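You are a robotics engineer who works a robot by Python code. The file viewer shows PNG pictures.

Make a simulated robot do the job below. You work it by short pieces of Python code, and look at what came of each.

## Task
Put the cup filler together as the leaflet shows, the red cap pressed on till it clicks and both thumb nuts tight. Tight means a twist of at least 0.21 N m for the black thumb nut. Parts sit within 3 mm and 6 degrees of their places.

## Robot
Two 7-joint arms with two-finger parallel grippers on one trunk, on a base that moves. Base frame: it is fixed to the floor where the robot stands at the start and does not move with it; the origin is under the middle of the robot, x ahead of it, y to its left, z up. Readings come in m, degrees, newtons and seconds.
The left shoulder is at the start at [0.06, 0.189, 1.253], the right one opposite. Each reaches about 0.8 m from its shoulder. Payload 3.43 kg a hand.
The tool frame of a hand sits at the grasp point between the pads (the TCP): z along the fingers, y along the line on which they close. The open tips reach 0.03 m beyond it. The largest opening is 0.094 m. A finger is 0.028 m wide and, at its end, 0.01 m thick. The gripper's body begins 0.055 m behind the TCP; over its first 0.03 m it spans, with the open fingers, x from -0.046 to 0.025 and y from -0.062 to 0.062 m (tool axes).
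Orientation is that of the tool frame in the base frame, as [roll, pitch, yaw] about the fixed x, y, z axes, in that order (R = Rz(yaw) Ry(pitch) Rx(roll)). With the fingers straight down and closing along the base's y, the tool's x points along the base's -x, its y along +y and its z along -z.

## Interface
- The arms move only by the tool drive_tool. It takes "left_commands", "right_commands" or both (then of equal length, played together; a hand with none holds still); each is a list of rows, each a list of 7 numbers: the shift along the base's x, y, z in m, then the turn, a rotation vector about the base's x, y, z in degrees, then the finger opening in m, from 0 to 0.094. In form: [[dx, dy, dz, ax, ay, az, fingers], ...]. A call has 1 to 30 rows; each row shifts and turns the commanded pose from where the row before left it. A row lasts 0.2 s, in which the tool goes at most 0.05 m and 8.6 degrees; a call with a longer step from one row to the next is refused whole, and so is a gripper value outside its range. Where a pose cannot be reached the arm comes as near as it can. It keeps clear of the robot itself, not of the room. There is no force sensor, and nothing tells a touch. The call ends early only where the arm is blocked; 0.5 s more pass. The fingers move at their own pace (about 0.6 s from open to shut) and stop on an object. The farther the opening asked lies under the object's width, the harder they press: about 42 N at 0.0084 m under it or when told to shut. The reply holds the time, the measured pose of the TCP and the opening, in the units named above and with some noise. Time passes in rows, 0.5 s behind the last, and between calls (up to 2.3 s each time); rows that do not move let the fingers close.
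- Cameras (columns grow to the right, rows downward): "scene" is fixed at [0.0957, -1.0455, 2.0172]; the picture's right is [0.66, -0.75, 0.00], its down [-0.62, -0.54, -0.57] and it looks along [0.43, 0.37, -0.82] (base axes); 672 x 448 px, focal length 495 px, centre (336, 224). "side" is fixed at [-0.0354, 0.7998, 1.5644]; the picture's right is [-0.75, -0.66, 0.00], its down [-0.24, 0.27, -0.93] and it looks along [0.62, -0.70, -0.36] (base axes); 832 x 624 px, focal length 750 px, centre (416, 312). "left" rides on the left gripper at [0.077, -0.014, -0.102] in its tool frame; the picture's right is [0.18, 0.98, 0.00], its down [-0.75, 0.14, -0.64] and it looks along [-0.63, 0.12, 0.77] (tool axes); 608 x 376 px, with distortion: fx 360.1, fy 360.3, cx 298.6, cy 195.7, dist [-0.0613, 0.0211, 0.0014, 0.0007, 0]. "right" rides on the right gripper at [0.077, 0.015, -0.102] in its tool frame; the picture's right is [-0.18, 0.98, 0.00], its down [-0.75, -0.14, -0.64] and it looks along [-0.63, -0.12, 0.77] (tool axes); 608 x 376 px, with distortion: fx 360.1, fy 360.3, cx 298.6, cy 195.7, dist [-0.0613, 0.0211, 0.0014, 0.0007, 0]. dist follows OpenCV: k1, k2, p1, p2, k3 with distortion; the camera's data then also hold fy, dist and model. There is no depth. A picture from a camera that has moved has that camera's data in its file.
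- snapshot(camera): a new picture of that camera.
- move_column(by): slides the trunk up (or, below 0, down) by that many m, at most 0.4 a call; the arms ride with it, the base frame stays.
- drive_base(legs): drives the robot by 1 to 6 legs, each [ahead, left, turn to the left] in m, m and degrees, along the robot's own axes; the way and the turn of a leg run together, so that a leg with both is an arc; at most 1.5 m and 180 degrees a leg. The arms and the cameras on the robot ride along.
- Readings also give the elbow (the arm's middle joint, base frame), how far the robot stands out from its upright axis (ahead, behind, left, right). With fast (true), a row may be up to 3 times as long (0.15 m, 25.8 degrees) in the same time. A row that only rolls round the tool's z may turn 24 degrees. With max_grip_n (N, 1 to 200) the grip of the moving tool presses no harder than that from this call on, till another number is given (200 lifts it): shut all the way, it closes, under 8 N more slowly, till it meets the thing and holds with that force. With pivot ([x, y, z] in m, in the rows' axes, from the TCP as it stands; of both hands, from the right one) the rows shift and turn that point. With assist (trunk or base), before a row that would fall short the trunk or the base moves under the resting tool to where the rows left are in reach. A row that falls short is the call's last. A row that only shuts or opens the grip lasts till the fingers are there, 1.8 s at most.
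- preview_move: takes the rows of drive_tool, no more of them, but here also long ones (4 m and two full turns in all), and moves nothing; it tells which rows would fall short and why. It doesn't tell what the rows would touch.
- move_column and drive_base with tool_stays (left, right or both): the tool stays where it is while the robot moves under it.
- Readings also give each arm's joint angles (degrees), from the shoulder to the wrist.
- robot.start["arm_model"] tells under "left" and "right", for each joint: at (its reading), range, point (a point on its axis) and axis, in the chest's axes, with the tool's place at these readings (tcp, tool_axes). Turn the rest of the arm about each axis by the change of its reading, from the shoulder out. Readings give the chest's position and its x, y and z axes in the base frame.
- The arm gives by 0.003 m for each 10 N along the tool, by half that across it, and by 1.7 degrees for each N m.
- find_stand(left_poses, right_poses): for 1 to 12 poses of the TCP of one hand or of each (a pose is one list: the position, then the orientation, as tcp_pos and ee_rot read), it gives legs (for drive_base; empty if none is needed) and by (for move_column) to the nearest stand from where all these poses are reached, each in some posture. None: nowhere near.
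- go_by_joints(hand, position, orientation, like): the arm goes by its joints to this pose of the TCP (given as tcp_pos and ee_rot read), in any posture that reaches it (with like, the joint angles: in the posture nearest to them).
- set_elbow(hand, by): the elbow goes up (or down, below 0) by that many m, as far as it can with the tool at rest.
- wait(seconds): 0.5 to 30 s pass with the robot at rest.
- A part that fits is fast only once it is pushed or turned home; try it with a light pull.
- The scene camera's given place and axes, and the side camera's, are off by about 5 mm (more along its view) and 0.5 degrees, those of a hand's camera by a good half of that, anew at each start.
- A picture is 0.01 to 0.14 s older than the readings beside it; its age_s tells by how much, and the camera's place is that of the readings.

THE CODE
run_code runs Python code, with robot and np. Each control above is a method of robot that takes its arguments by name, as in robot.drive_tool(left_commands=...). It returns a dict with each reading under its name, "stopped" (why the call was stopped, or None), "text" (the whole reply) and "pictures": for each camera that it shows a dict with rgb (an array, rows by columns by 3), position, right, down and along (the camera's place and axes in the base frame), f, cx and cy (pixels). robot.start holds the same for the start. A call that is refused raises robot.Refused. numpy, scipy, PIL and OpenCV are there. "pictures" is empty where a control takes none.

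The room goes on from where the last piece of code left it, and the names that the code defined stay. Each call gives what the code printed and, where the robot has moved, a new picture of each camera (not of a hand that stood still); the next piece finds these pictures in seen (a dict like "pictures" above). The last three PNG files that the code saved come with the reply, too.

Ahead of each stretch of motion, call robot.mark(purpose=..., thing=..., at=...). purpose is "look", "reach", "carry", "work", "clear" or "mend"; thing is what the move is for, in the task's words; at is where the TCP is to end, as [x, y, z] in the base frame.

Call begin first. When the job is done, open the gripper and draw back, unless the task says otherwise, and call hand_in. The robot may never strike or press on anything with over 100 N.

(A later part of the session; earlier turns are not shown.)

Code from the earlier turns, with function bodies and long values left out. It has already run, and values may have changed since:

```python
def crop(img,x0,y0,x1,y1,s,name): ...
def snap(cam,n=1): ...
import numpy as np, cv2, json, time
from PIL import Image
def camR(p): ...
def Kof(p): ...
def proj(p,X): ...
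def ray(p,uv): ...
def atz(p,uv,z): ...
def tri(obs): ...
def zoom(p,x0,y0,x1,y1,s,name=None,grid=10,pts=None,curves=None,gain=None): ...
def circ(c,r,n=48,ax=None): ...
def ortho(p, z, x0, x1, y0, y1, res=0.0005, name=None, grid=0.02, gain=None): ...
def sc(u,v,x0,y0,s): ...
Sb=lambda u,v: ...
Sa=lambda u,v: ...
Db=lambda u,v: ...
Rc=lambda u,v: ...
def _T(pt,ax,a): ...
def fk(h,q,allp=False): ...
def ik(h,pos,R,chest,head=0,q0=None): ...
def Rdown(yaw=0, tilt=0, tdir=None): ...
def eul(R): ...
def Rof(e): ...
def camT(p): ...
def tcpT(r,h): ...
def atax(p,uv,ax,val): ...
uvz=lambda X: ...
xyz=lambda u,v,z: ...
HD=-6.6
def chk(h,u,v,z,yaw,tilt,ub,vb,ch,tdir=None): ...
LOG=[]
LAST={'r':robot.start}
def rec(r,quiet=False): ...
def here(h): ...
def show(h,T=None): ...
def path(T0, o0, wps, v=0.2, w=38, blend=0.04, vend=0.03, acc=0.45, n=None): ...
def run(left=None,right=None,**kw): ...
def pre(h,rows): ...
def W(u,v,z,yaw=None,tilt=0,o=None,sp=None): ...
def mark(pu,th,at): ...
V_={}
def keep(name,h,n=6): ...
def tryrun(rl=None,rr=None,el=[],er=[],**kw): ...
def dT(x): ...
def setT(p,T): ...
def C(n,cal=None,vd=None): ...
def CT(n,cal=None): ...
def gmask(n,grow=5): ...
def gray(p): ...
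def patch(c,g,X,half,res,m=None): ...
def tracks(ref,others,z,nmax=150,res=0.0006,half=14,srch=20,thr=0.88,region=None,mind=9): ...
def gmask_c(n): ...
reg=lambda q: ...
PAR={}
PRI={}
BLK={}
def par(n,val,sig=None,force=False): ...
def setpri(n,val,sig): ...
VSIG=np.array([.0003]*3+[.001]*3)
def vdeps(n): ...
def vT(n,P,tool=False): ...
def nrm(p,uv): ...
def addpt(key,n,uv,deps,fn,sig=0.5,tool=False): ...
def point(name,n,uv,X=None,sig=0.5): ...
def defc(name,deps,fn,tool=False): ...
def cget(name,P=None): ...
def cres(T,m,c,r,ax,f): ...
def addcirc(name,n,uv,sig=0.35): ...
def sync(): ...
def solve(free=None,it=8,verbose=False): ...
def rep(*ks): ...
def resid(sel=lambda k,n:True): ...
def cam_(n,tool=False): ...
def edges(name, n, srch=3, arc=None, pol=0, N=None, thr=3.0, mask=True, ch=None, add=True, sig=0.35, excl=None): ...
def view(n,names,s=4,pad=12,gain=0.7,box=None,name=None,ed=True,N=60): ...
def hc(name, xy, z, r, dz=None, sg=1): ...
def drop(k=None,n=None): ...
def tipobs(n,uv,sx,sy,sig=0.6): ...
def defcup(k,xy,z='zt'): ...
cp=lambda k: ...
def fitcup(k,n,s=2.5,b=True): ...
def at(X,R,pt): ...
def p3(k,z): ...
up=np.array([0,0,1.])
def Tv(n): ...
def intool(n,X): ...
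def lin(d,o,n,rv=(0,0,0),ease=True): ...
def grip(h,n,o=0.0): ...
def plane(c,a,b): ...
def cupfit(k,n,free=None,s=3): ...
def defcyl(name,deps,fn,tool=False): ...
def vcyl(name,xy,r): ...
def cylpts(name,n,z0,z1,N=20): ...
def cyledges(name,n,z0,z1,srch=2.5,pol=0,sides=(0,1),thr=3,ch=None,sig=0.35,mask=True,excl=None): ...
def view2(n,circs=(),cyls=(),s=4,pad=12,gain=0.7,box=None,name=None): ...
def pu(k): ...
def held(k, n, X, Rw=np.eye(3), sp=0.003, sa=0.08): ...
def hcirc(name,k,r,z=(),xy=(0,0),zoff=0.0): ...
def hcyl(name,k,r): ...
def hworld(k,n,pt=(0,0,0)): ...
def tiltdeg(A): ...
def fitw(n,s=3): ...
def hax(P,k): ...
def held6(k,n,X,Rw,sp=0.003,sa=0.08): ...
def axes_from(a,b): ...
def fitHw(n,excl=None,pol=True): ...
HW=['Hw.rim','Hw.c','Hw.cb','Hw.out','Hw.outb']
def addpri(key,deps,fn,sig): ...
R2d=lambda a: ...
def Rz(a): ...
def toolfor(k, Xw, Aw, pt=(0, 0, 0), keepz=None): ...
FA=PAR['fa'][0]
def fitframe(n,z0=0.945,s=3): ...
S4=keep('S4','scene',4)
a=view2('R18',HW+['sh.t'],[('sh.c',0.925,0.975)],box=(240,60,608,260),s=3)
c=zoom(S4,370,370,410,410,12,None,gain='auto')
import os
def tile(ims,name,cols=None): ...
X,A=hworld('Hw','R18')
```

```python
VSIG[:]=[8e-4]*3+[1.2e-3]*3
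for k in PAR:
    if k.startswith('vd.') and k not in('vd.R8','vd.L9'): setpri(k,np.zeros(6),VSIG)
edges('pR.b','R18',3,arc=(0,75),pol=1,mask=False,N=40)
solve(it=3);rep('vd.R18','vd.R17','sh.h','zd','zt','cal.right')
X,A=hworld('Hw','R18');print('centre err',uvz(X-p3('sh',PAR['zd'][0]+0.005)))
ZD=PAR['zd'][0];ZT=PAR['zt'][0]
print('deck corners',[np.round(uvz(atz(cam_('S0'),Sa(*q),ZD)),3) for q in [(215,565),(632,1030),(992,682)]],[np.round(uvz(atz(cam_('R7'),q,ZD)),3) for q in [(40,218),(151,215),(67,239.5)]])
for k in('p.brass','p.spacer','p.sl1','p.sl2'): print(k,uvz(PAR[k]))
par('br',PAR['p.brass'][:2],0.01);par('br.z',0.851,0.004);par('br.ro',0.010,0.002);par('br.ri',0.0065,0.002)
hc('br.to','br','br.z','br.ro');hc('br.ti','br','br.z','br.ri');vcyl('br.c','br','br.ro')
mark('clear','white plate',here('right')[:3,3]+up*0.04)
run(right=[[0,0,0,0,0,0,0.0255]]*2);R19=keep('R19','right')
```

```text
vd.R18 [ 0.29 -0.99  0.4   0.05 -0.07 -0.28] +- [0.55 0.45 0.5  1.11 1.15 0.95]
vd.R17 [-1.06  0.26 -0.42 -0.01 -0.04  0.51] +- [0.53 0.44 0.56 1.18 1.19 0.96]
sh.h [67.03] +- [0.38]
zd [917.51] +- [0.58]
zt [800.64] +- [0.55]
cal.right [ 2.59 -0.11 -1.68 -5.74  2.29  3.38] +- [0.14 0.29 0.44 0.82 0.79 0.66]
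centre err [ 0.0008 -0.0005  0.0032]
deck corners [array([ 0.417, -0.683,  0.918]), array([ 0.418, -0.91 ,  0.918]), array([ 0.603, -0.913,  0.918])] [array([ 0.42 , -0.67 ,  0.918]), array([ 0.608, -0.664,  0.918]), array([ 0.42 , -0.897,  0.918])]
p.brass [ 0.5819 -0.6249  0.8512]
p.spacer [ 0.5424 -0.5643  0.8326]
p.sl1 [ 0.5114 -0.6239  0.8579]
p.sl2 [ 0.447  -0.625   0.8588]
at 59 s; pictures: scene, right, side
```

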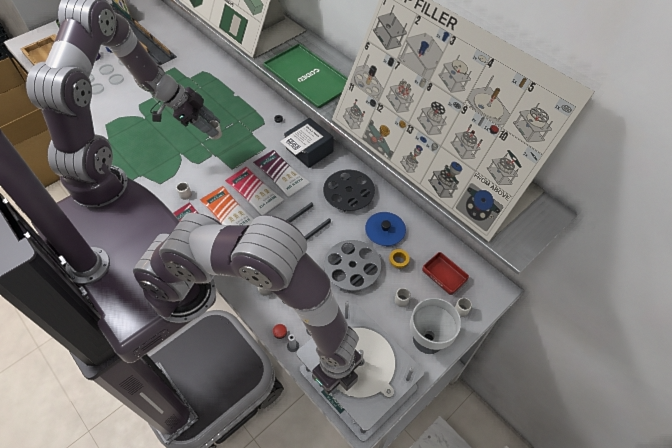

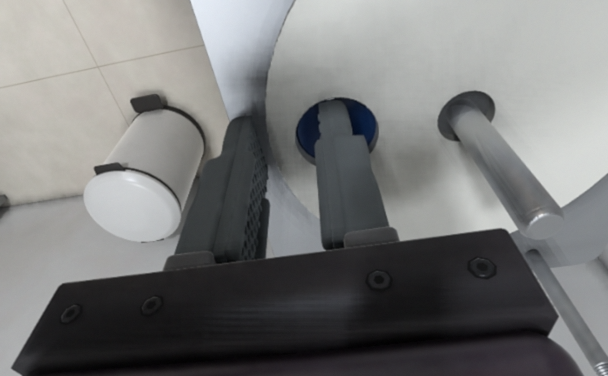

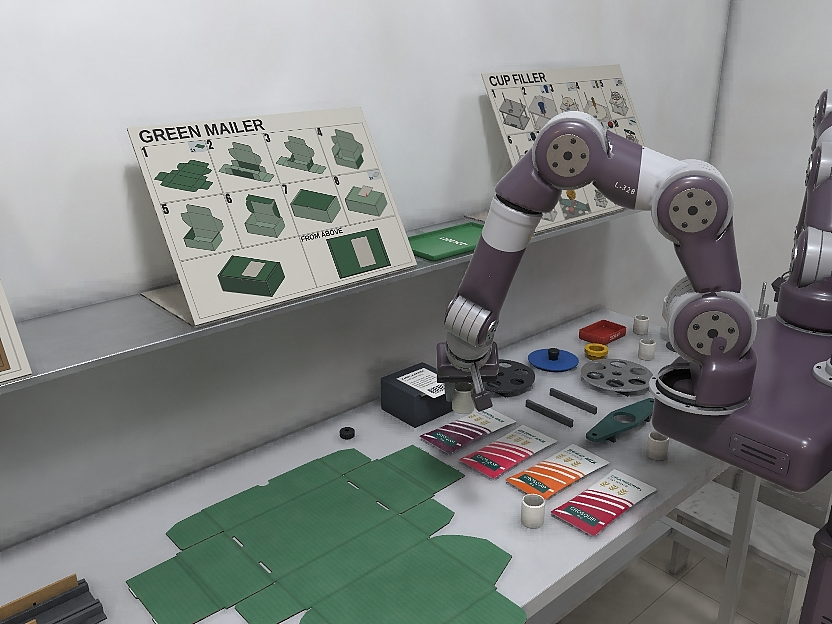

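```python
T=here('right');R90=Rdown(-90+HD,0)
g=p3('br',0.851-0.016+0.03)
mark('reach','brass bush',g)
rr=path(T,0.0255,[(T[:3,3]+up*0.045,None,0.0255,0.08),(xyz(0.465,-0.63,0.985),R90,0.04),(g+up*0.085,R90,0.04),(g+up*0.034,R90,0.04,0.1)],v=0.2,blend=[0.02,0.05,0.035])
if tryrun(None,rr):
    R20=keep('R20','right');S5=keep('S5','scene',4)
    a=view2('R20',['br.to','br.ti'],[('br.c',0.81,0.85)],box=(230,0,380,140),s=5);b=zoom(S5,320,315,410,405,7,None);tile([a,b],'a.png')
```

```text
right uvz [ 0.5793 -0.6244  0.8985] rot [  0.14  -0.01 -89.93] open 0.0395 q [26.1, 39.1, 20.5, 114.8, 0.6, 5.3, 62.2] chest [0.2064, -0.3177, 1.1985]
at 62 s; pictures: scene, right, side, a.png
```

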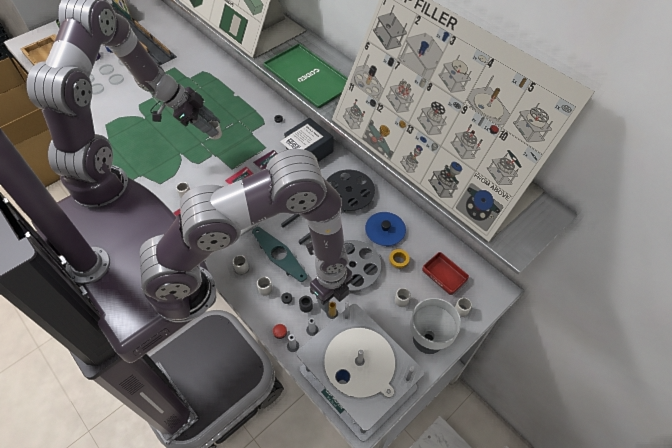

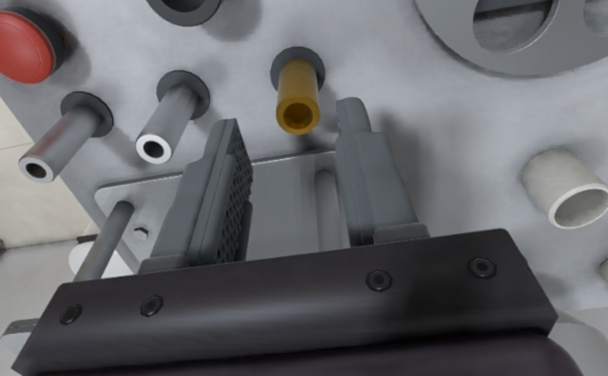

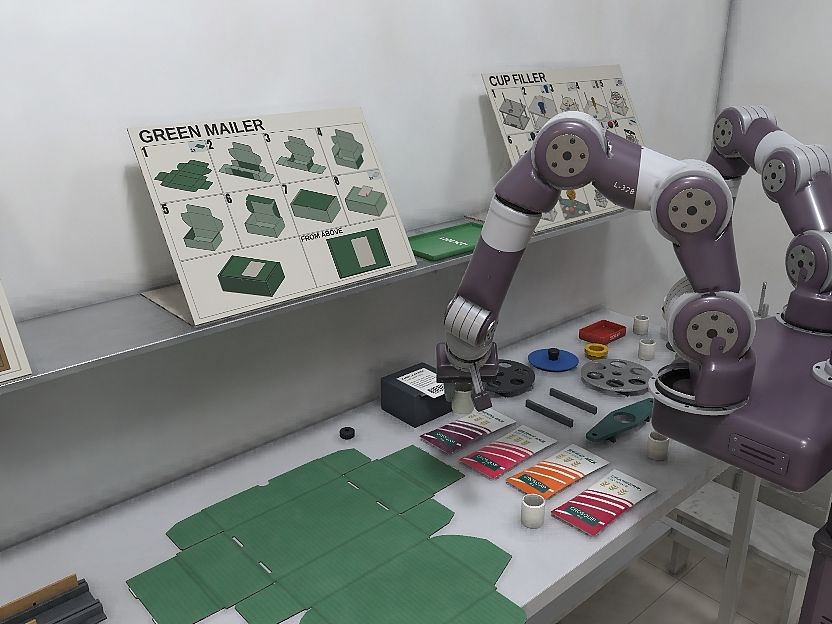

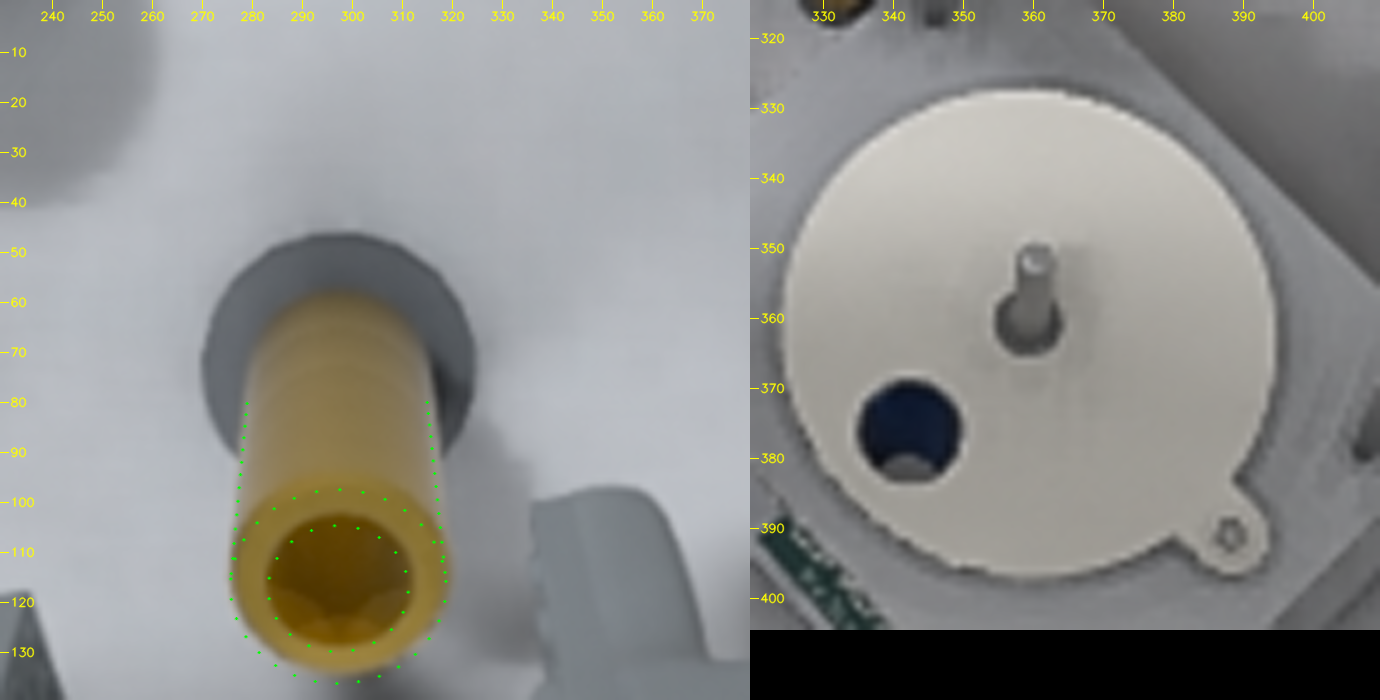

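```python
par('br.zb',0.802,0.003);hc('br.b','br','br.zb','br.ro')
YB=[-1,-0.3,1.3]
for k in('sl1','sl2'):
    par(k,PAR['p.'+k][:2],0.01);par('sl.z',0.858,0.004);par('sl.ro',0.008,0.002);par('sl.ri',0.0045,0.002)
    hc(k+'.to',k,'sl.z','sl.ro');hc(k+'.ti',k,'sl.z','sl.ri');vcyl(k+'.c',k,'sl.ro');hc(k+'.b',k,'br.zb','sl.ro')
par('w2',PAR['sh'],0.003);par('w2.a',FA,0.03);par('w.th',0.005,0.0003,force=True)
hc('w2.rim','w2',['zd','w.th'],'w.R');hc('w2.c','w2',['zd','w.th'],'w.rc')
defc('w2.out',['w2','w2.a','pcr','zd','w.th','w.ro'],lambda P:(np.r_[P['w2']+R2d(P['w2.a'][0])@[-P['pcr'][0],0],P['zd'][0]+P['w.th'][0]],P['w.ro'][0]))
for s in(3.5,1.5):
    edges('br.ti','R20',s,pol=1,arc=(0,110));edges('br.to','R20',s,arc=(180,70),ch=YB,pol=1);cyledges('br.c','R20',0.822,0.845,s,ch=YB,pol=1);edges('br.b','R20',s,arc=(0,60),ch=YB,pol=1)
    for n in('R7','R0','R1','D0'): cyledges('br.c',n,0.815,0.845,1.5,ch=YB,pol=1,sig=0.5)
    edges('br.to','R7',2,arc=(180,70),ch=YB,pol=1,sig=0.5);edges('br.to','D0',1.5,arc=(180,70),ch=YB,pol=1,sig=0.7)
    for k in('sl1','sl2'):
        edges(k+'.ti','R20',s,pol=1);cyledges(k+'.c','R20',0.825,0.85,s,thr=4,sig=0.6);edges(k+'.to','R20',s,arc=(180,60),sig=0.6)
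    edges('w2.rim','S5',1.5,pol=-1,sig=0.5);edges('w2.out','S5',1.5,pol=1,sig=0.5)
    edges('w2.rim','R19',s,arc=[(180,115)],thr=4,excl=lambda a:a[0]>500 and a[0]<575);edges('w2.c','R19',s,arc=(0,72),thr=5);edges('w2.out','R19',s,arc=(0,72),thr=5)
    cyledges('sh.c','R19',0.935,0.977,s,pol=1);edges('sh.t','R19',s,arc=(180,70),mask=False,thr=1.5);edges('pR.b','R19',s,arc=(0,75),pol=1,mask=False,N=40)
    solve(it=3)
rep('br.z','br.zb','br.ro','br.ri','sl.z','sl.ro','sl.ri','zd','zt','sh.h','vd.R19','vd.R20');print([(k,pu(k)) for k in('br','sl1','sl2','w2','sh')],np.degrees(PAR['w2.a']-PAR['fa']));print(resid(lambda k,n:n in('R19','R20','S5')))
view2('R20',['br.to','br.ti','br.b','sl1.to','sl1.ti','sl1.b','sl2.to','sl2.ti','sl2.b'],[('br.c',0.81,0.85),('sl1.c',0.81,0.85),('sl2.c',0.81,0.85)],box=(10,40,340,190),s=4,name='a.png')
print(intool('R20',p3('br',PAR['br.z'][0])))
```

```text
br.z [849.47] +- [0.66]
br.zb [799.59] +- [0.99]
br.ro [9.87] +- [0.09]
br.ri [6.79] +- [0.08]
sl.z [857.9] +- [3.46]
sl.ro [8.35] +- [0.23]
sl.ri [4.74] +- [0.13]
zd [917.84] +- [0.53]
zt [800.73] +- [0.54]
sh.h [67.05] +- [0.31]
vd.R19 [ 0.33 -0.85  0.57  0.68  0.12 -0.26] +- [0.43 0.35 0.38 0.95 0.95 0.98]
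vd.R20 [-0.33  0.15  0.11  0.15 -0.32  0.  ] +- [0.55 0.43 0.71 1.11 1.18 1.2 ]
[('br', array([ 0.5823, -0.6251])), ('sl1', array([ 0.5126, -0.6249])), ('sl2', array([ 0.448 , -0.6249])), ('w2', array([ 0.5128, -0.7949])), ('sh', array([ 0.512 , -0.7946]))] [-0.0875]
{('br.ti', 'R20'): (27, 0.19), ('br.to', 'R20'): (25, 0.14), ('br.c', 'R20'): (20, 0.51), ('br.b', 'R20'): (18, 0.15), ('sl1.ti', 'R20'): (29, 0.1), ('sl1.c', 'R20'): (26, 1.04), ('sl1.to', 'R20'): (17, 0.2), ('sl2.ti', 'R20'): (24, 0.16), ('sl2.c', 'R20'): (34, 0.94), ('sl2.to', 'R20'): (15, 0.32), ('w2.rim', 'S5'): (104, 0.2), ('w2.out', 'S5'): (22, 0.22), ('w2.rim', 'R19'): (16, 0.4), ('w2.c', 'R19'): (31, 0.2), ('w2.out', 'R19'): (37, 0.15), ('sh.c', 'R19'): (53, 0.18), ('sh.t', 'R19'): (13, 0.1), ('pR.b', 'R19'): (17, 0.19)}
[-0.0004  0.0026  0.0489]
at 62 s; pictures: a.png
```

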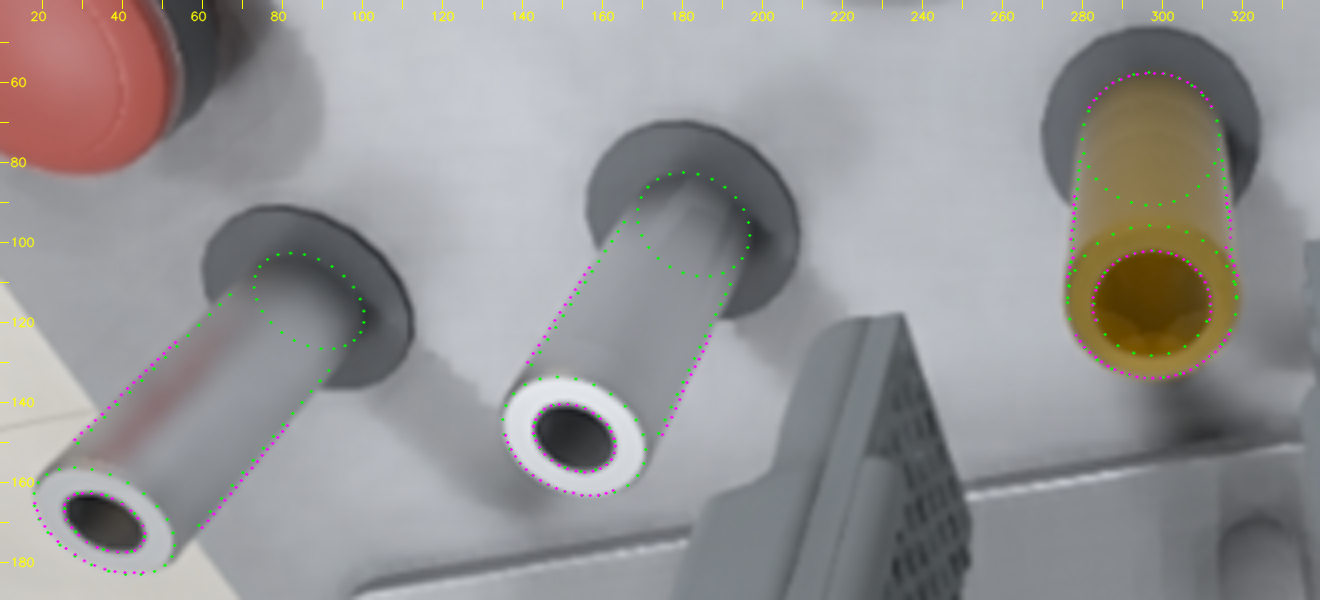

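```python
def approach(h,n,X,pt,o,nrows=6):
    q=intool(n,X);d=Tv(n)[:3,:3]@(q-np.asarray(pt,float));k=max(2,nrows//2)
    return lin(d*[1,1,0]+up*d[2]*0.55,o,k,ease=False)+lin(up*d[2]*0.45,o,nrows-k,ease=False)
run(right=approach('right','R20',p3('br',PAR['br.z'][0]),[0,0,0.016],0.04));show('right')
R21=keep('R21','right')
for s in(3,1.5):
    edges('br.ti','R21',s,pol=1,arc=(0,110));edges('br.to','R21',s,arc=(180,70),ch=YB,pol=1);cyledges('br.c','R21',0.815,0.845,s,ch=YB,pol=1);edges('br.b','R21',s,arc=(0,60),ch=YB,pol=1)
    for k in('sl1','sl2'): edges(k+'.ti','R21',s+1,pol=1)
    solve(it=3)
q=intool('R21',p3('br',PAR['br.z'][0]));print(q,resid(lambda k,n:n=='R21'));rep('br.z','br.zb','br.ro','br.ri','sl.z')
if abs(q[0])<0.003 and abs(q[1])<0.002:
    grip('right',25);R22=keep('R22','right')
    mark('carry','brass bush onto the shaft',p3('sh',0.985))
    par('br.L',PAR['br.z'][0]-PAR['br.zb'][0],0.001)
    held('Hb','R21',p3('br',PAR['br.z'][0]),sp=0.002,sa=0.03);hcirc('Hb.ti','Hb','br.ri');hcirc('Hb.to','Hb','br.ro');hcirc('Hb.b','Hb','br.ro','-br.L');hcyl('Hb.c','Hb','br.ro')
    T=here('right');ZS=PAR['zd'][0]+PAR['sh.h'][0]
    pf,Rf=toolfor('Hb',p3('sh',ZS+0.012),Rz(0),(0,0,-PAR['br.L'][0]));print(uvz(pf))
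    rr=path(T,0,[(T[:3,3]+up*0.07,None,0,0.1),(np.r_[T[:2,3],1.05]+xyz(-0.02,0,0),Rf,0),(pf+xyz(0,0.05,0.022),Rf,0),(pf,Rf,0,0.08)],v=0.18,blend=[0.01,0.04,0.03],vend=0.02)
    if tryrun(None,rr): R23=keep('R23','right')
```

```text
right uvz [ 0.5825 -0.6252  0.8667] rot [  0.13  -0.12 -90.  ] open 0.0395 q [25.9, 44.9, 22.1, 110.4, 1.1, 2.3, 62.0] chest [0.2062, -0.3175, 1.1985]
[-0.0004 -0.0008  0.0186] {('br.ti', 'R21'): (16, 0.7), ('br.c', 'R21'): (34, 0.25), ('sl1.ti', 'R21'): (16, 0.26)}
br.z [848.92] +- [0.65]
br.zb [799.7] +- [0.93]
br.ro [9.94] +- [0.07]
br.ri [6.77] +- [0.07]
sl.z [871.01] +- [1.3]
grip right 0.0202
[ 0.5127 -0.7943  1.0645]
right uvz [ 0.5119 -0.7956  1.064 ] rot [  0.18  -0.08 -89.92] open 0.0202 q [54.8, 24.8, 7.5, 108.4, 0.2, 39.1, 34.0] chest [0.2066, -0.3171, 1.198]
at 69 s; pictures: scene, right, side
```

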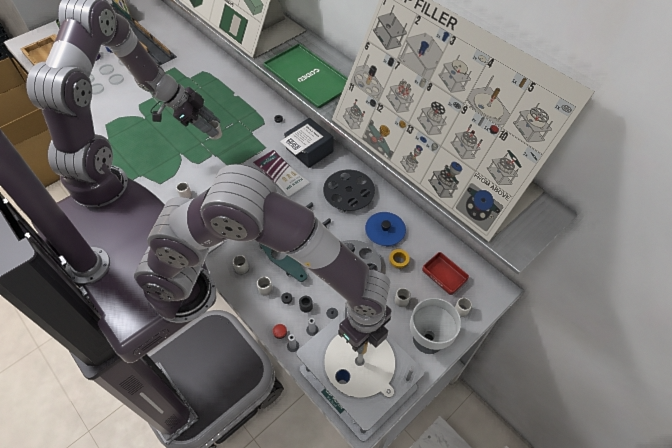

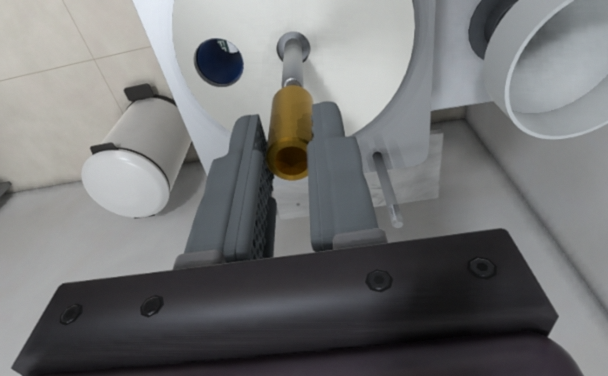

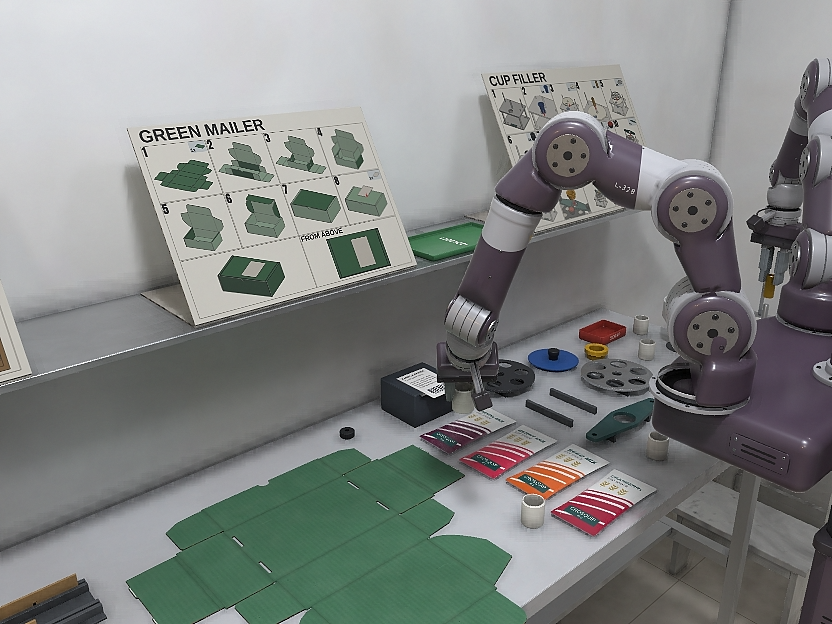

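```python
a=view2('R21',['br.to','br.ti','br.b','sl1.to','sl1.ti','sl1.b'],[('br.c',0.81,0.85),('sl1.c',0.81,0.85)],box=(80,60,350,240),s=3)
b=view2('R22',['Hb.to','Hb.ti','Hb.b'],[('Hb.c',-0.05,0)],box=(240,60,350,200),s=4)
c=view2('R23',['Hb.to','Hb.ti','Hb.b','sh.t','sh.b','w2.c','w2.out','w2.rim'],[('Hb.c',-0.05,0),('sh.c',0.92,0.98)],box=(180,10,350,200),s=4)
tile([a,b,c],'a.png',2)
```

```text
at 69 s; pictures: a.png
```

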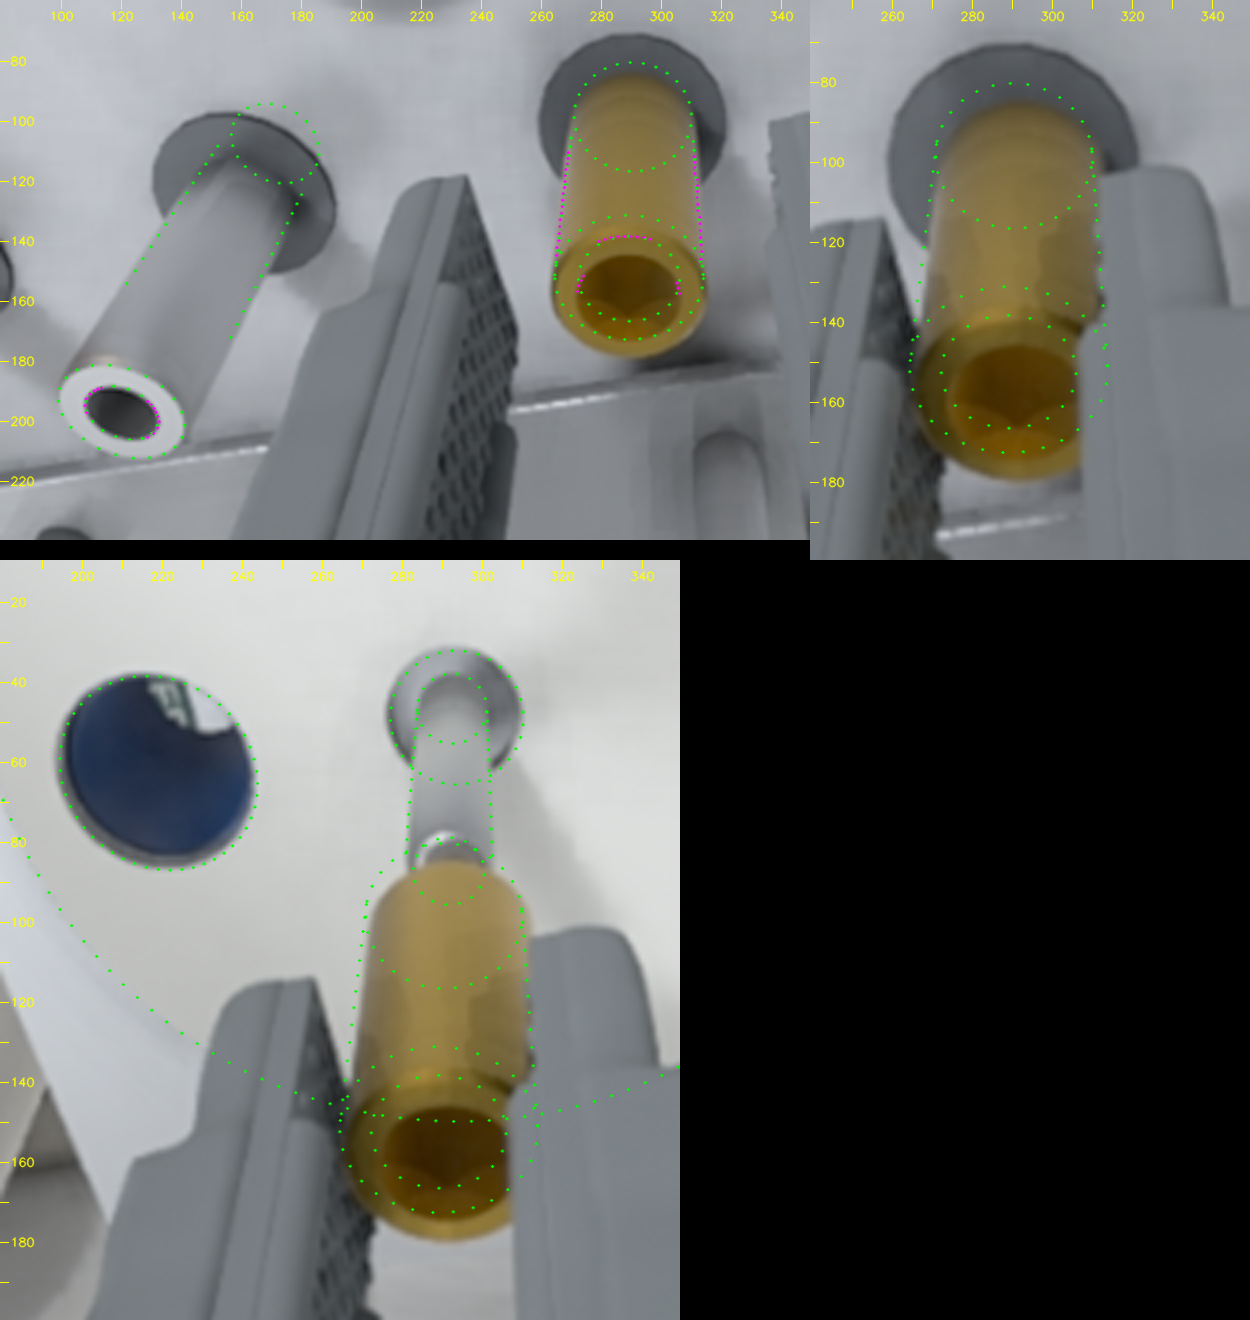

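```python
src=open('ba.py').read()
i=src.index('def edges(');j=src.index('def view(')
e2=src[i:j].replace("excl=None):","excl=None,off=None,geo=False):").replace("    img=p['rgbf']","    if geo: return uv,nn\n    if off is not None: uv=uv+off\n    img=p['rgbf']")
src=open('cy.py').read();i=src.index('def cyledges(');j=src.index('def view2(')
c2=src[i:j].replace("excl=None):","excl=None,off=None,geo=False):").replace("    img=V_[n]","    if geo:\n        d=L[1][0]-L[0][0];t_=L[0][-1]-L[0][0];b=np.array([t_[1],-t_[0]]);b/=np.linalg.norm(b);b*=np.sign(b@d);return np.vstack([L[j] for j in sides]),np.vstack([np.tile(b*(2*j-1),(N,1)) for j in sides])\n    if off is not None: L=[a+off for a in L]\n    img=V_[n]")
ft=r'''
def E(name,**k): return ('e',name,k)
def Cy(name,z0,z1,**k): k['z0']=z0;k['z1']=z1;return ('c',name,k)
def _call(sp,n,**x): return (edges if sp[0]=='e' else cyledges)(sp[1],n,**{**sp[2],**x})
def coarse(n,specs,R=10):
    img=cv2.GaussianBlur(V_[n]['rgbf'].astype(np.float32),(0,0),0.9);gx=cv2.Sobel(img,cv2.CV_32F,1,0)/8;gy=cv2.Sobel(img,cv2.CV_32F,0,1)/8
    k=np.arange(-R,R+.1,0.5);DX,DY=np.meshgrid(k,k);S=np.zeros(DX.size);m=gmask_c(n)
    for sp in specs:
        uv,nn=_call(sp,n,geo=True);o=sp[2]
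        ok=[(4<a[0]<img.shape[1]-4 and 3<a[1]<img.shape[0]-3) and (not o.get('mask',True) or m[int(a[1]),int(a[0])]>0) and not(o.get('excl') and o['excl'](a)) for a in uv]
        uv=uv[ok];nn=nn[ok]
        if not len(uv): continue
        X=(uv[:,0,None]+DX.ravel()).astype(np.float32);Y=(uv[:,1,None]+DY.ravel()).astype(np.float32)
        G=cv2.remap(gx,X,Y,cv2.INTER_LINEAR)*nn[:,0,None,None]+cv2.remap(gy,X,Y,cv2.INTER_LINEAR)*nn[:,1,None,None]
        pol=o.get('pol',0);G=G@np.asarray(o['ch'],float) if o.get('ch') is not None else (G.mean(2) if pol else np.linalg.norm(G,axis=2)/1.73)
        G=G*pol if pol else np.abs(G);S+=(np.sign(G)*np.sqrt(np.abs(G))).sum(0)
    b=np.argmax(S*(1-0.08*(DX**2+DY**2).ravel()/R**2));return np.array([DX.ravel()[b],DY.ravel()[b]])
def fit(n,groups,free,R=9,s=(2.5,1.5),quiet=False):
    if isinstance(groups[0],tuple): groups=[groups]
    offs=[coarse(n,g,R) if R else None for g in groups]
    for i,si in enumerate(s):
        for g,o in zip(groups,offs):
            for sp in g: _call(sp,n,srch=si,off=o if i==0 else None)
        solve(free=free,it=4)
    nm=[sp[1] for g in groups for sp in g]
    if not quiet: print(n,[None if o is None else o.tolist() for o in offs],{k[0]:v for k,v in resid(lambda k,m:m==n and k in nm).items()})
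'''
open('ft.py','w').write(e2+c2+ft);exec(e2+c2+ft)
drop(n='R21');PAR['vd.R21'][:]=0;PAR['sl.z'][0]=0.858;solve(it=4)
BR=[E('br.ti',pol=1,arc=(0,110)),E('br.to',arc=(180,70),ch=YB,pol=1),Cy('br.c',0.815,0.845,ch=YB,pol=1),E('br.b',arc=(0,60),ch=YB,pol=1)]
SL=lambda k:[E(k+'.ti',pol=1),E(k+'.to',arc=(180,60),sig=0.6)]
fit('R21',[BR,SL('sl1')],None,R=12)
for n in('R7','R0','R1','D0','S0'):
    for k in('sl1','sl2'):
        if (n,k) in(('R0','sl2'),): continue
        if n in('S0','R1','R0'): edges(k+'.ti',n,1.5,pol=1,sig=0.6)
        if n in('R7','D0'): edges(k+'.to',n,1.5,arc=(180,60),sig=0.7)
solve(it=4);rep('br.z','br.zb','br.ro','br.ri','sl.z','sl.ro','sl.ri','vd.R20','vd.R21','cal.right');print(intool('R21',p3('br',PAR['br.z'][0])))
par('br.L',PAR['br.z'][0]-PAR['br.zb'][0],0.0005,force=True);drop('Hb');held('Hb','R21',p3('br',PAR['br.z'][0]),sp=0.001,sa=0.02)
PRI['Hb'][1][2]=0.0004
HB=[E('Hb.ti',pol=1,arc=(0,70),mask=False),E('Hb.to',arc=(180,35),ch=YB,pol=1,mask=False),Cy('Hb.c',-0.047,-0.02,ch=YB,pol=1,sides=(0,1),mask=False,excl=lambda a:a[0]>300 and a[1]>100),E('Hb.b',arc=(0,70),ch=YB,pol=1,mask=False)]
fit('R22',HB,['Hb'],R=4);rep('Hb');drop('Hb',n='R22')
fit('R23',HB,['Hb'],R=4);rep('Hb')
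W2=[E('w2.c',arc=(0,72),thr=5,pol=1),E('w2.out',arc=(0,72),thr=5,pol=1),Cy('sh.c',0.925,0.975,thr=2),E('w2.rim',arc=(180,115),pol=-1,thr=3)]
fit('R23',[W2,[Cy('pR.c',0.925,0.98,pol=1),E('pR.b',arc=(0,75),pol=1,N=30)]],['vd.R23'],R=5);rep('vd.R23')
X,A=hworld('Hb','R23',(0,0,-PAR['br.L'][0]));print(uvz(X-p3('sh',PAR['zd'][0]+PAR['sh.h'][0])),tiltdeg(A))
view2('R23',['Hb.to','Hb.ti','Hb.b','sh.t','sh.b','w2.c','w2.out','w2.rim','pR.t'],[('Hb.c',-0.05,0),('sh.c',0.92,0.98),('pR.c',0.92,0.99)],box=(180,10,430,240),s=4,name='a.png')
```

```text
R21 [[-1.0, 5.0], [-9.5, 12.0]] {'br.ti': (32, 0.28), 'br.to': (31, 0.2), 'br.c': (34, 0.51), 'br.b': (21, 0.17), 'sl1.ti': (4, 1.27)}
br.z [850.15] +- [0.64]
br.zb [800.34] +- [0.88]
br.ro [9.92] +- [0.07]
br.ri [6.78] +- [0.06]
sl.z [850.1] +- [0.73]
sl.ro [8.95] +- [0.12]
sl.ri [4.92] +- [0.07]
vd.R20 [-0.55 -0.01 -0.48  0.01  0.08 -0.03] +- [0.42 0.37 0.55 1.09 1.12 1.16]
vd.R21 [ 1.29  0.5   0.82 -0.09 -0.58  0.02] +- [0.43 0.37 0.49 1.08 1.15 1.16]
cal.right [ 2.62 -0.12 -1.8  -6.13  2.12  3.21] +- [0.13 0.28 0.43 0.78 0.74 0.65]
[-0.0013 -0.001   0.0158]
R22 [[2.0, 1.0]] {'Hb.ti': (19, 0.33), 'Hb.to': (15, 0.19), 'Hb.c': (13, 0.41), 'Hb.b': (22, 0.28)}
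Hb [-2.12 -0.14 15.67  4.72  2.68] +- [0.2  0.09 0.29 2.56 2.65]
R23 [[0.0, 0.0]] {'Hb.ti': (20, 0.19), 'Hb.to': (15, 0.14), 'Hb.c': (14, 0.26), 'Hb.b': (22, 0.18)}
Hb [-2.22 -0.22 15.75  5.84 -1.71] +- [0.2  0.09 0.28 2.53 2.49]
R23 [[-0.5, -1.0], [0.0, -0.5]] {'w2.c': (19, 0.32), 'w2.out': (27, 0.3), 'sh.c': (26, 0.83), 'w2.rim': (37, 0.34), 'pR.c': (45, 0.17), 'pR.b': (13, 0.32)}
vd.R23 [-0.82  0.14  0.28 -0.8   0.77  0.58] +- [0.18 0.16 0.26 1.07 1.11 0.78]
[ 0.0001 -0.0035  0.0131] [-0.14 -0.47]
at 69 s; pictures: a.png
```

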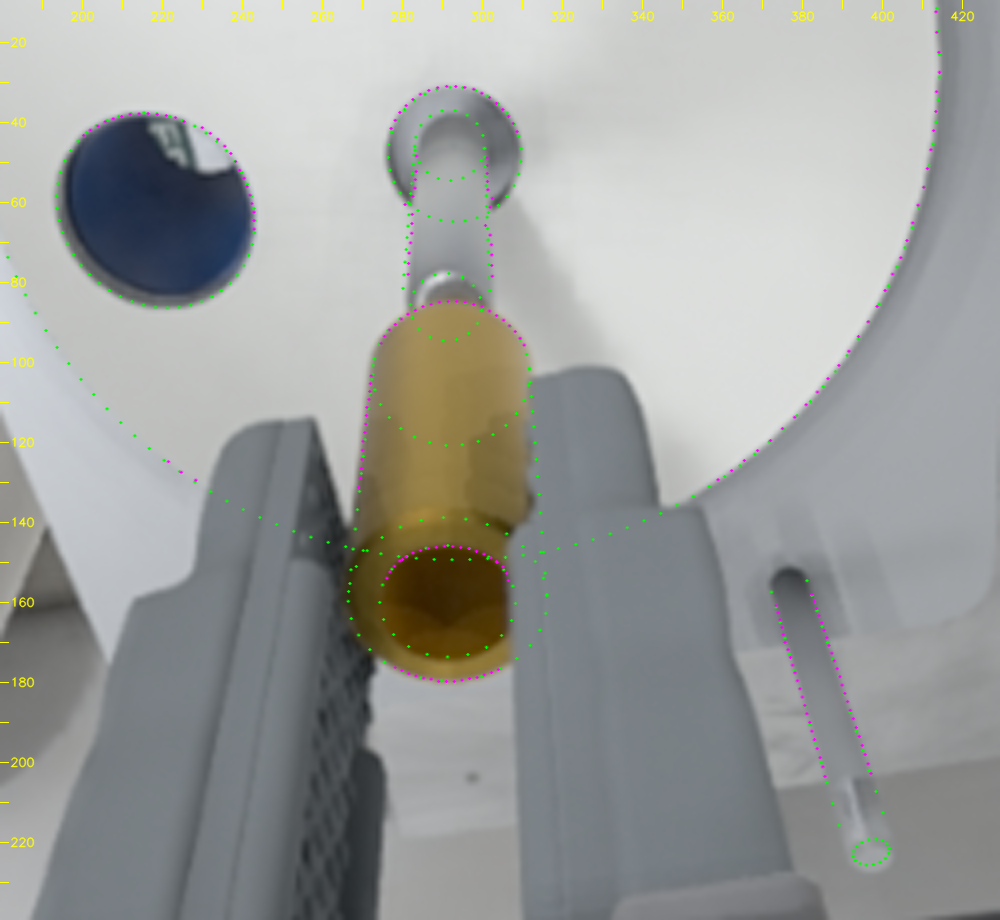

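```python
drop('sl1',n='R21')
def down(d,o,n1=3,n2=4,z1=0.004):
    d=np.asarray(d,float); return lin(d*[1,1,0]-up*z1,o,n1,ease=False)+lin(up*(d[2]+z1),o,n2,ease=False)
d=p3('sh',PAR['zd'][0]+PAR['sh.h'][0]-0.006)-X
run(right=down(d,0,2,4));show('right');R24=keep('R24','right')
old=PAR['Hb'].copy();drop('Hb');fit('R24',HB,['Hb'],R=4);rep('Hb')
W2=[E('w2.c',arc=(0,72),thr=5,pol=1),E('w2.out',arc=(0,72),thr=5,pol=1),E('w2.rim',arc=(180,115),pol=-1,thr=3)]
PRs=[Cy('pR.c',0.925,0.98,pol=1),E('pR.b',arc=(0,75),pol=1,N=30)]
fit('R24',[W2,PRs],['vd.R24'],R=6);rep('vd.R24')
X,A=hworld('Hb','R24',(0,0,-PAR['br.L'][0]));print(uvz(X-p3('sh',PAR['zd'][0]+PAR['sh.h'][0])),tiltdeg(A))
view2('R24',['Hb.to','Hb.ti','Hb.b','sh.b','w2.c','w2.out','w2.rim','pR.t'],[('Hb.c',-0.05,0),('sh.c',0.92,0.98),('pR.c',0.92,0.99)],box=(170,10,430,240),s=3,name='a.png')
```

```text
right uvz [ 0.5122 -0.7916  1.0493] rot [  0.27  -0.51 -89.92] open 0.0202 q [54.3, 25.8, 9.0, 109.1, -0.1, 35.7, 34.7] chest [0.2051, -0.3171, 1.1988]
R24 [[0.5, 0.0]] {'Hb.ti': (20, 0.2), 'Hb.to': (15, 0.13), 'Hb.c': (14, 0.15), 'Hb.b': (22, 0.12)}
Hb [-2.24 -0.2  15.75  4.81 -3.16] +- [0.2  0.09 0.28 2.51 2.48]
R24 [[0.0, 1.5], [0.5, 2.0]] {'w2.c': (20, 0.25), 'w2.out': (28, 0.28), 'w2.rim': (39, 0.28), 'pR.c': (34, 0.3), 'pR.b': (13, 0.52)}
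vd.R24 [0.   0.28 2.19 0.1  1.76 1.34] +- [0.16 0.16 0.24 1.12 1.1  0.8 ]
[ 0.0006  0.0008 -0.0034] [-0.28 -0.05]
at 70 s; pictures: scene, right, side, a.png
```

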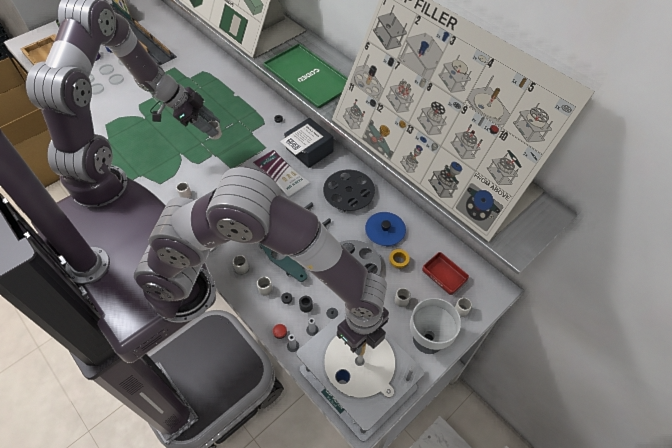

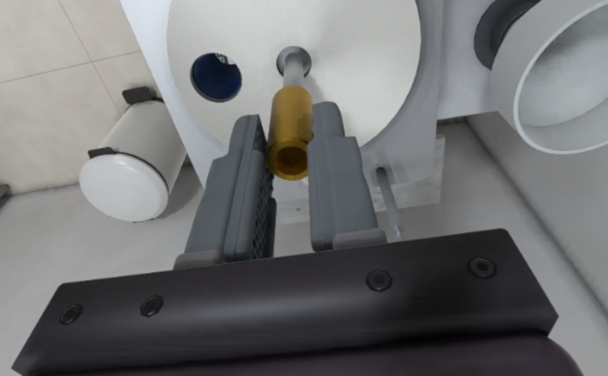

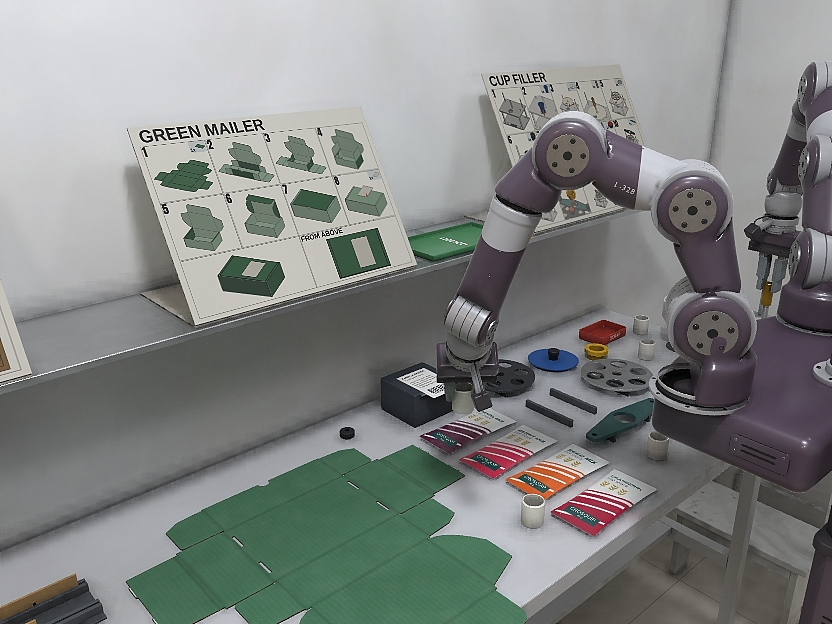

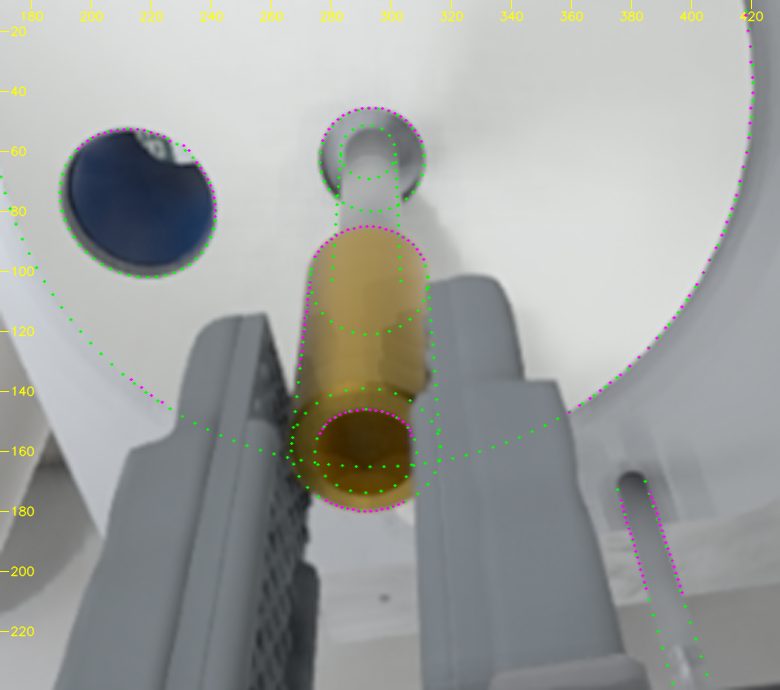

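```python
for e in LOG[-4:]: print(e['clock'],np.round(uvz(np.array(e['right_tcp_pos'])),4),e['right_ee_rot'],e['right_joint angles'],e['chest position'],e['trunk travel left (down, up)'])
D5=keep('D5','side',4)
pts_=proj(cam_('D5'),[p3('sh',z) for z in (0.985,0.985+0.05,0.975)]);print(pts_)
zoom(D5,745,255,790,325,12,'a.png',grid=5,pts=pts_,gain=0.8)
drop('pR',n='R24');solve(free=['vd.R24']);X,A=hworld('Hb','R24',(0,0,-PAR['br.L'][0]));print(uvz(X-p3('sh',PAR['zd'][0]+PAR['sh.h'][0])),tiltdeg(A));rep('vd.R24')
```

```text
64.1 [ 0.5845 -0.626   0.8667] [179.9, 0.2, 83.5] [25.9, 44.9, 22.1, 110.4, 1.1, 2.3, 62.0] [0.2062, -0.3175, 1.1985] [-0.771, 0.219]
65.5 [ 0.5836 -0.6258  0.8664] [-179.9, 0.1, 83.5] [25.9, 45.1, 22.0, 110.3, -0.3, 2.5, 63.4] [0.2063, -0.3176, 1.1985] [-0.771, 0.219]
68.9 [ 0.5124 -0.7954  1.0652] [179.9, 0.2, 83.5] [54.8, 24.8, 7.5, 108.4, 0.2, 39.1, 34.0] [0.2066, -0.3171, 1.198] [-0.771, 0.219]
70.4 [ 0.5138 -0.7918  1.0493] [179.8, 0.5, 83.5] [54.3, 25.8, 9.0, 109.1, -0.1, 35.7, 34.7] [0.2051, -0.3171, 1.1988] [-0.771, 0.219]
[[765.9307 303.5745]
 [769.7126 281.8876]
 [765.1843 307.8544]]
[ 0.0006  0.0009 -0.003 ] [-0.28  0.03]
vd.R24 [0.27 0.31 1.74 0.01 0.35 0.75] +- [0.18 0.17 0.25 1.14 1.16 1.1 ]
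at 70 s; pictures: a.png
```

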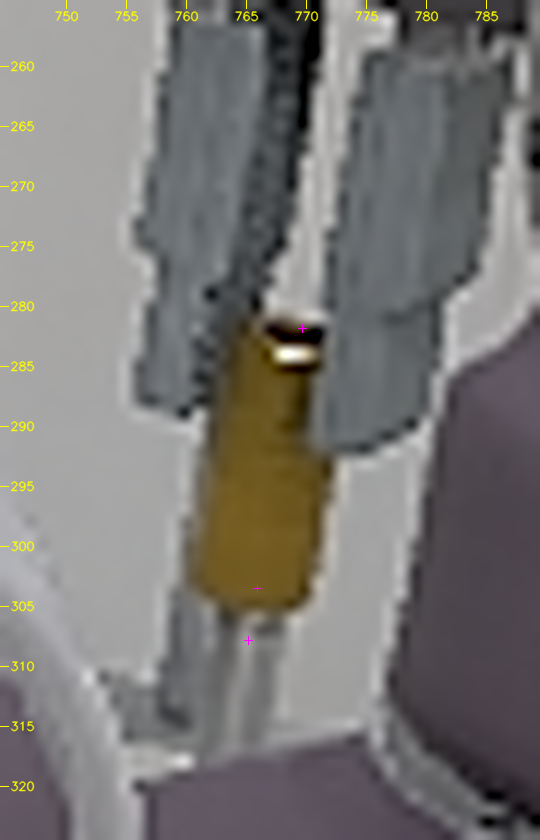

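```python
def hw(P,k,n,pt):
    T=V_[n]['T']@dT(P['vd.'+n]);return T[:3,:3]@(P[k][:3]+hax(P,k)@np.asarray(pt,float))+T[:3,3]
cyledges('sh.c','R24',0.925,0.955,2,thr=1.5);edges('sh.b','R24',2,arc=(0,70),thr=1.5,N=30)
edges('sh.b','R23',2,arc=(0,70),thr=1.5,N=30);cyledges('sh.c','R23',0.94,0.975,1.5,thr=2,pol=1);edges('sh.t','R23',2,arc=(0,60),pol=1,N=40)
addpri('touch1',['Hb','vd.R24','br.L','zd','sh.h'],lambda P:hw(P,'Hb','R24',(0,0,-P['br.L'][0]))[2]-P['zd'][0]-P['sh.h'][0]+0.0007,0.0005)
addpri('brL',['br.L','br.z','br.zb'],lambda P:P['br.z'][0]-P['br.zb'][0]-P['br.L'][0],0.0003)
for sp in HB: _call(sp,'R23',srch=1.5)
solve(it=4);rep('vd.R23','vd.R24','Hb','br.L','sh.h','zd','cal.right');print(resid(lambda k,n:n in('R23','R24')),pu('sh'),pu('w2'))
for n in('R23','R24'):
    X,A=hworld('Hb',n,(0,0,-PAR['br.L'][0]));print(uvz(X-p3('sh',PAR['zd'][0]+PAR['sh.h'][0])),tiltdeg(A))
a=view2('R24',['Hb.b','sh.b','w2.c','sh.t'],[('Hb.c',-0.05,0),('sh.c',0.92,0.98)],box=(262,35,322,125),s=9,gain='auto');b=view2('R23',['Hb.b','sh.b','w2.c','sh.t'],[('Hb.c',-0.05,0),('sh.c',0.92,0.98)],box=(262,25,322,115),s=9,gain='auto');tile([b,a],'a.png')
```

```text
vd.R23 [-0.12  0.06 -0.22 -0.13 -0.57  0.21] +- [0.33 0.3  0.39 1.03 1.02 0.89]
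vd.R24 [0.82 0.05 1.16 0.38 0.62 0.34] +- [0.34 0.31 0.36 1.12 1.16 1.11]
Hb [-1.9  -0.14 15.58  5.63 -3.19] +- [0.28 0.11 0.33 3.14 2.08]
br.L [49.3] +- [0.27]
sh.h [66.79] +- [0.2]
zd [917.68] +- [0.44]
cal.right [ 2.58 -0.36 -1.53 -6.55  2.28  3.22] +- [0.13 0.25 0.37 0.74 0.71 0.63]
{('w2.c', 'R23'): (19, 0.17), ('w2.out', 'R23'): (27, 0.35), ('sh.c', 'R23'): (14, 0.73), ('w2.rim', 'R23'): (37, 0.27), ('pR.c', 'R23'): (45, 0.13), ('pR.b', 'R23'): (13, 0.09), ('Hb.ti', 'R24'): (20, 0.2), ('Hb.to', 'R24'): (15, 0.13), ('Hb.c', 'R24'): (14, 0.19), ('Hb.b', 'R24'): (22, 0.11), ('w2.c', 'R24'): (20, 0.17), ('w2.out', 'R24'): (28, 0.27), ('w2.rim', 'R24'): (39, 0.2), ('sh.c', 'R24'): (16, 0.93), ('sh.b', 'R24'): (11, 0.22), ('sh.b', 'R23'): (11, 0.23), ('sh.t', 'R23'): (8, 0.37), ('Hb.ti', 'R23'): (20, 0.19), ('Hb.to', 'R23'): (15, 0.13), ('Hb.c', 'R23'): (14, 0.29), ('Hb.b', 'R23'): (22, 0.11)} [ 0.5122 -0.7951] [ 0.5125 -0.7944]
[-0.0001 -0.0021  0.0148] [-0.19 -0.39]
[ 0.0002  0.0024 -0.0012] [-0.26 -0.03]
at 70 s; pictures: a.png
```

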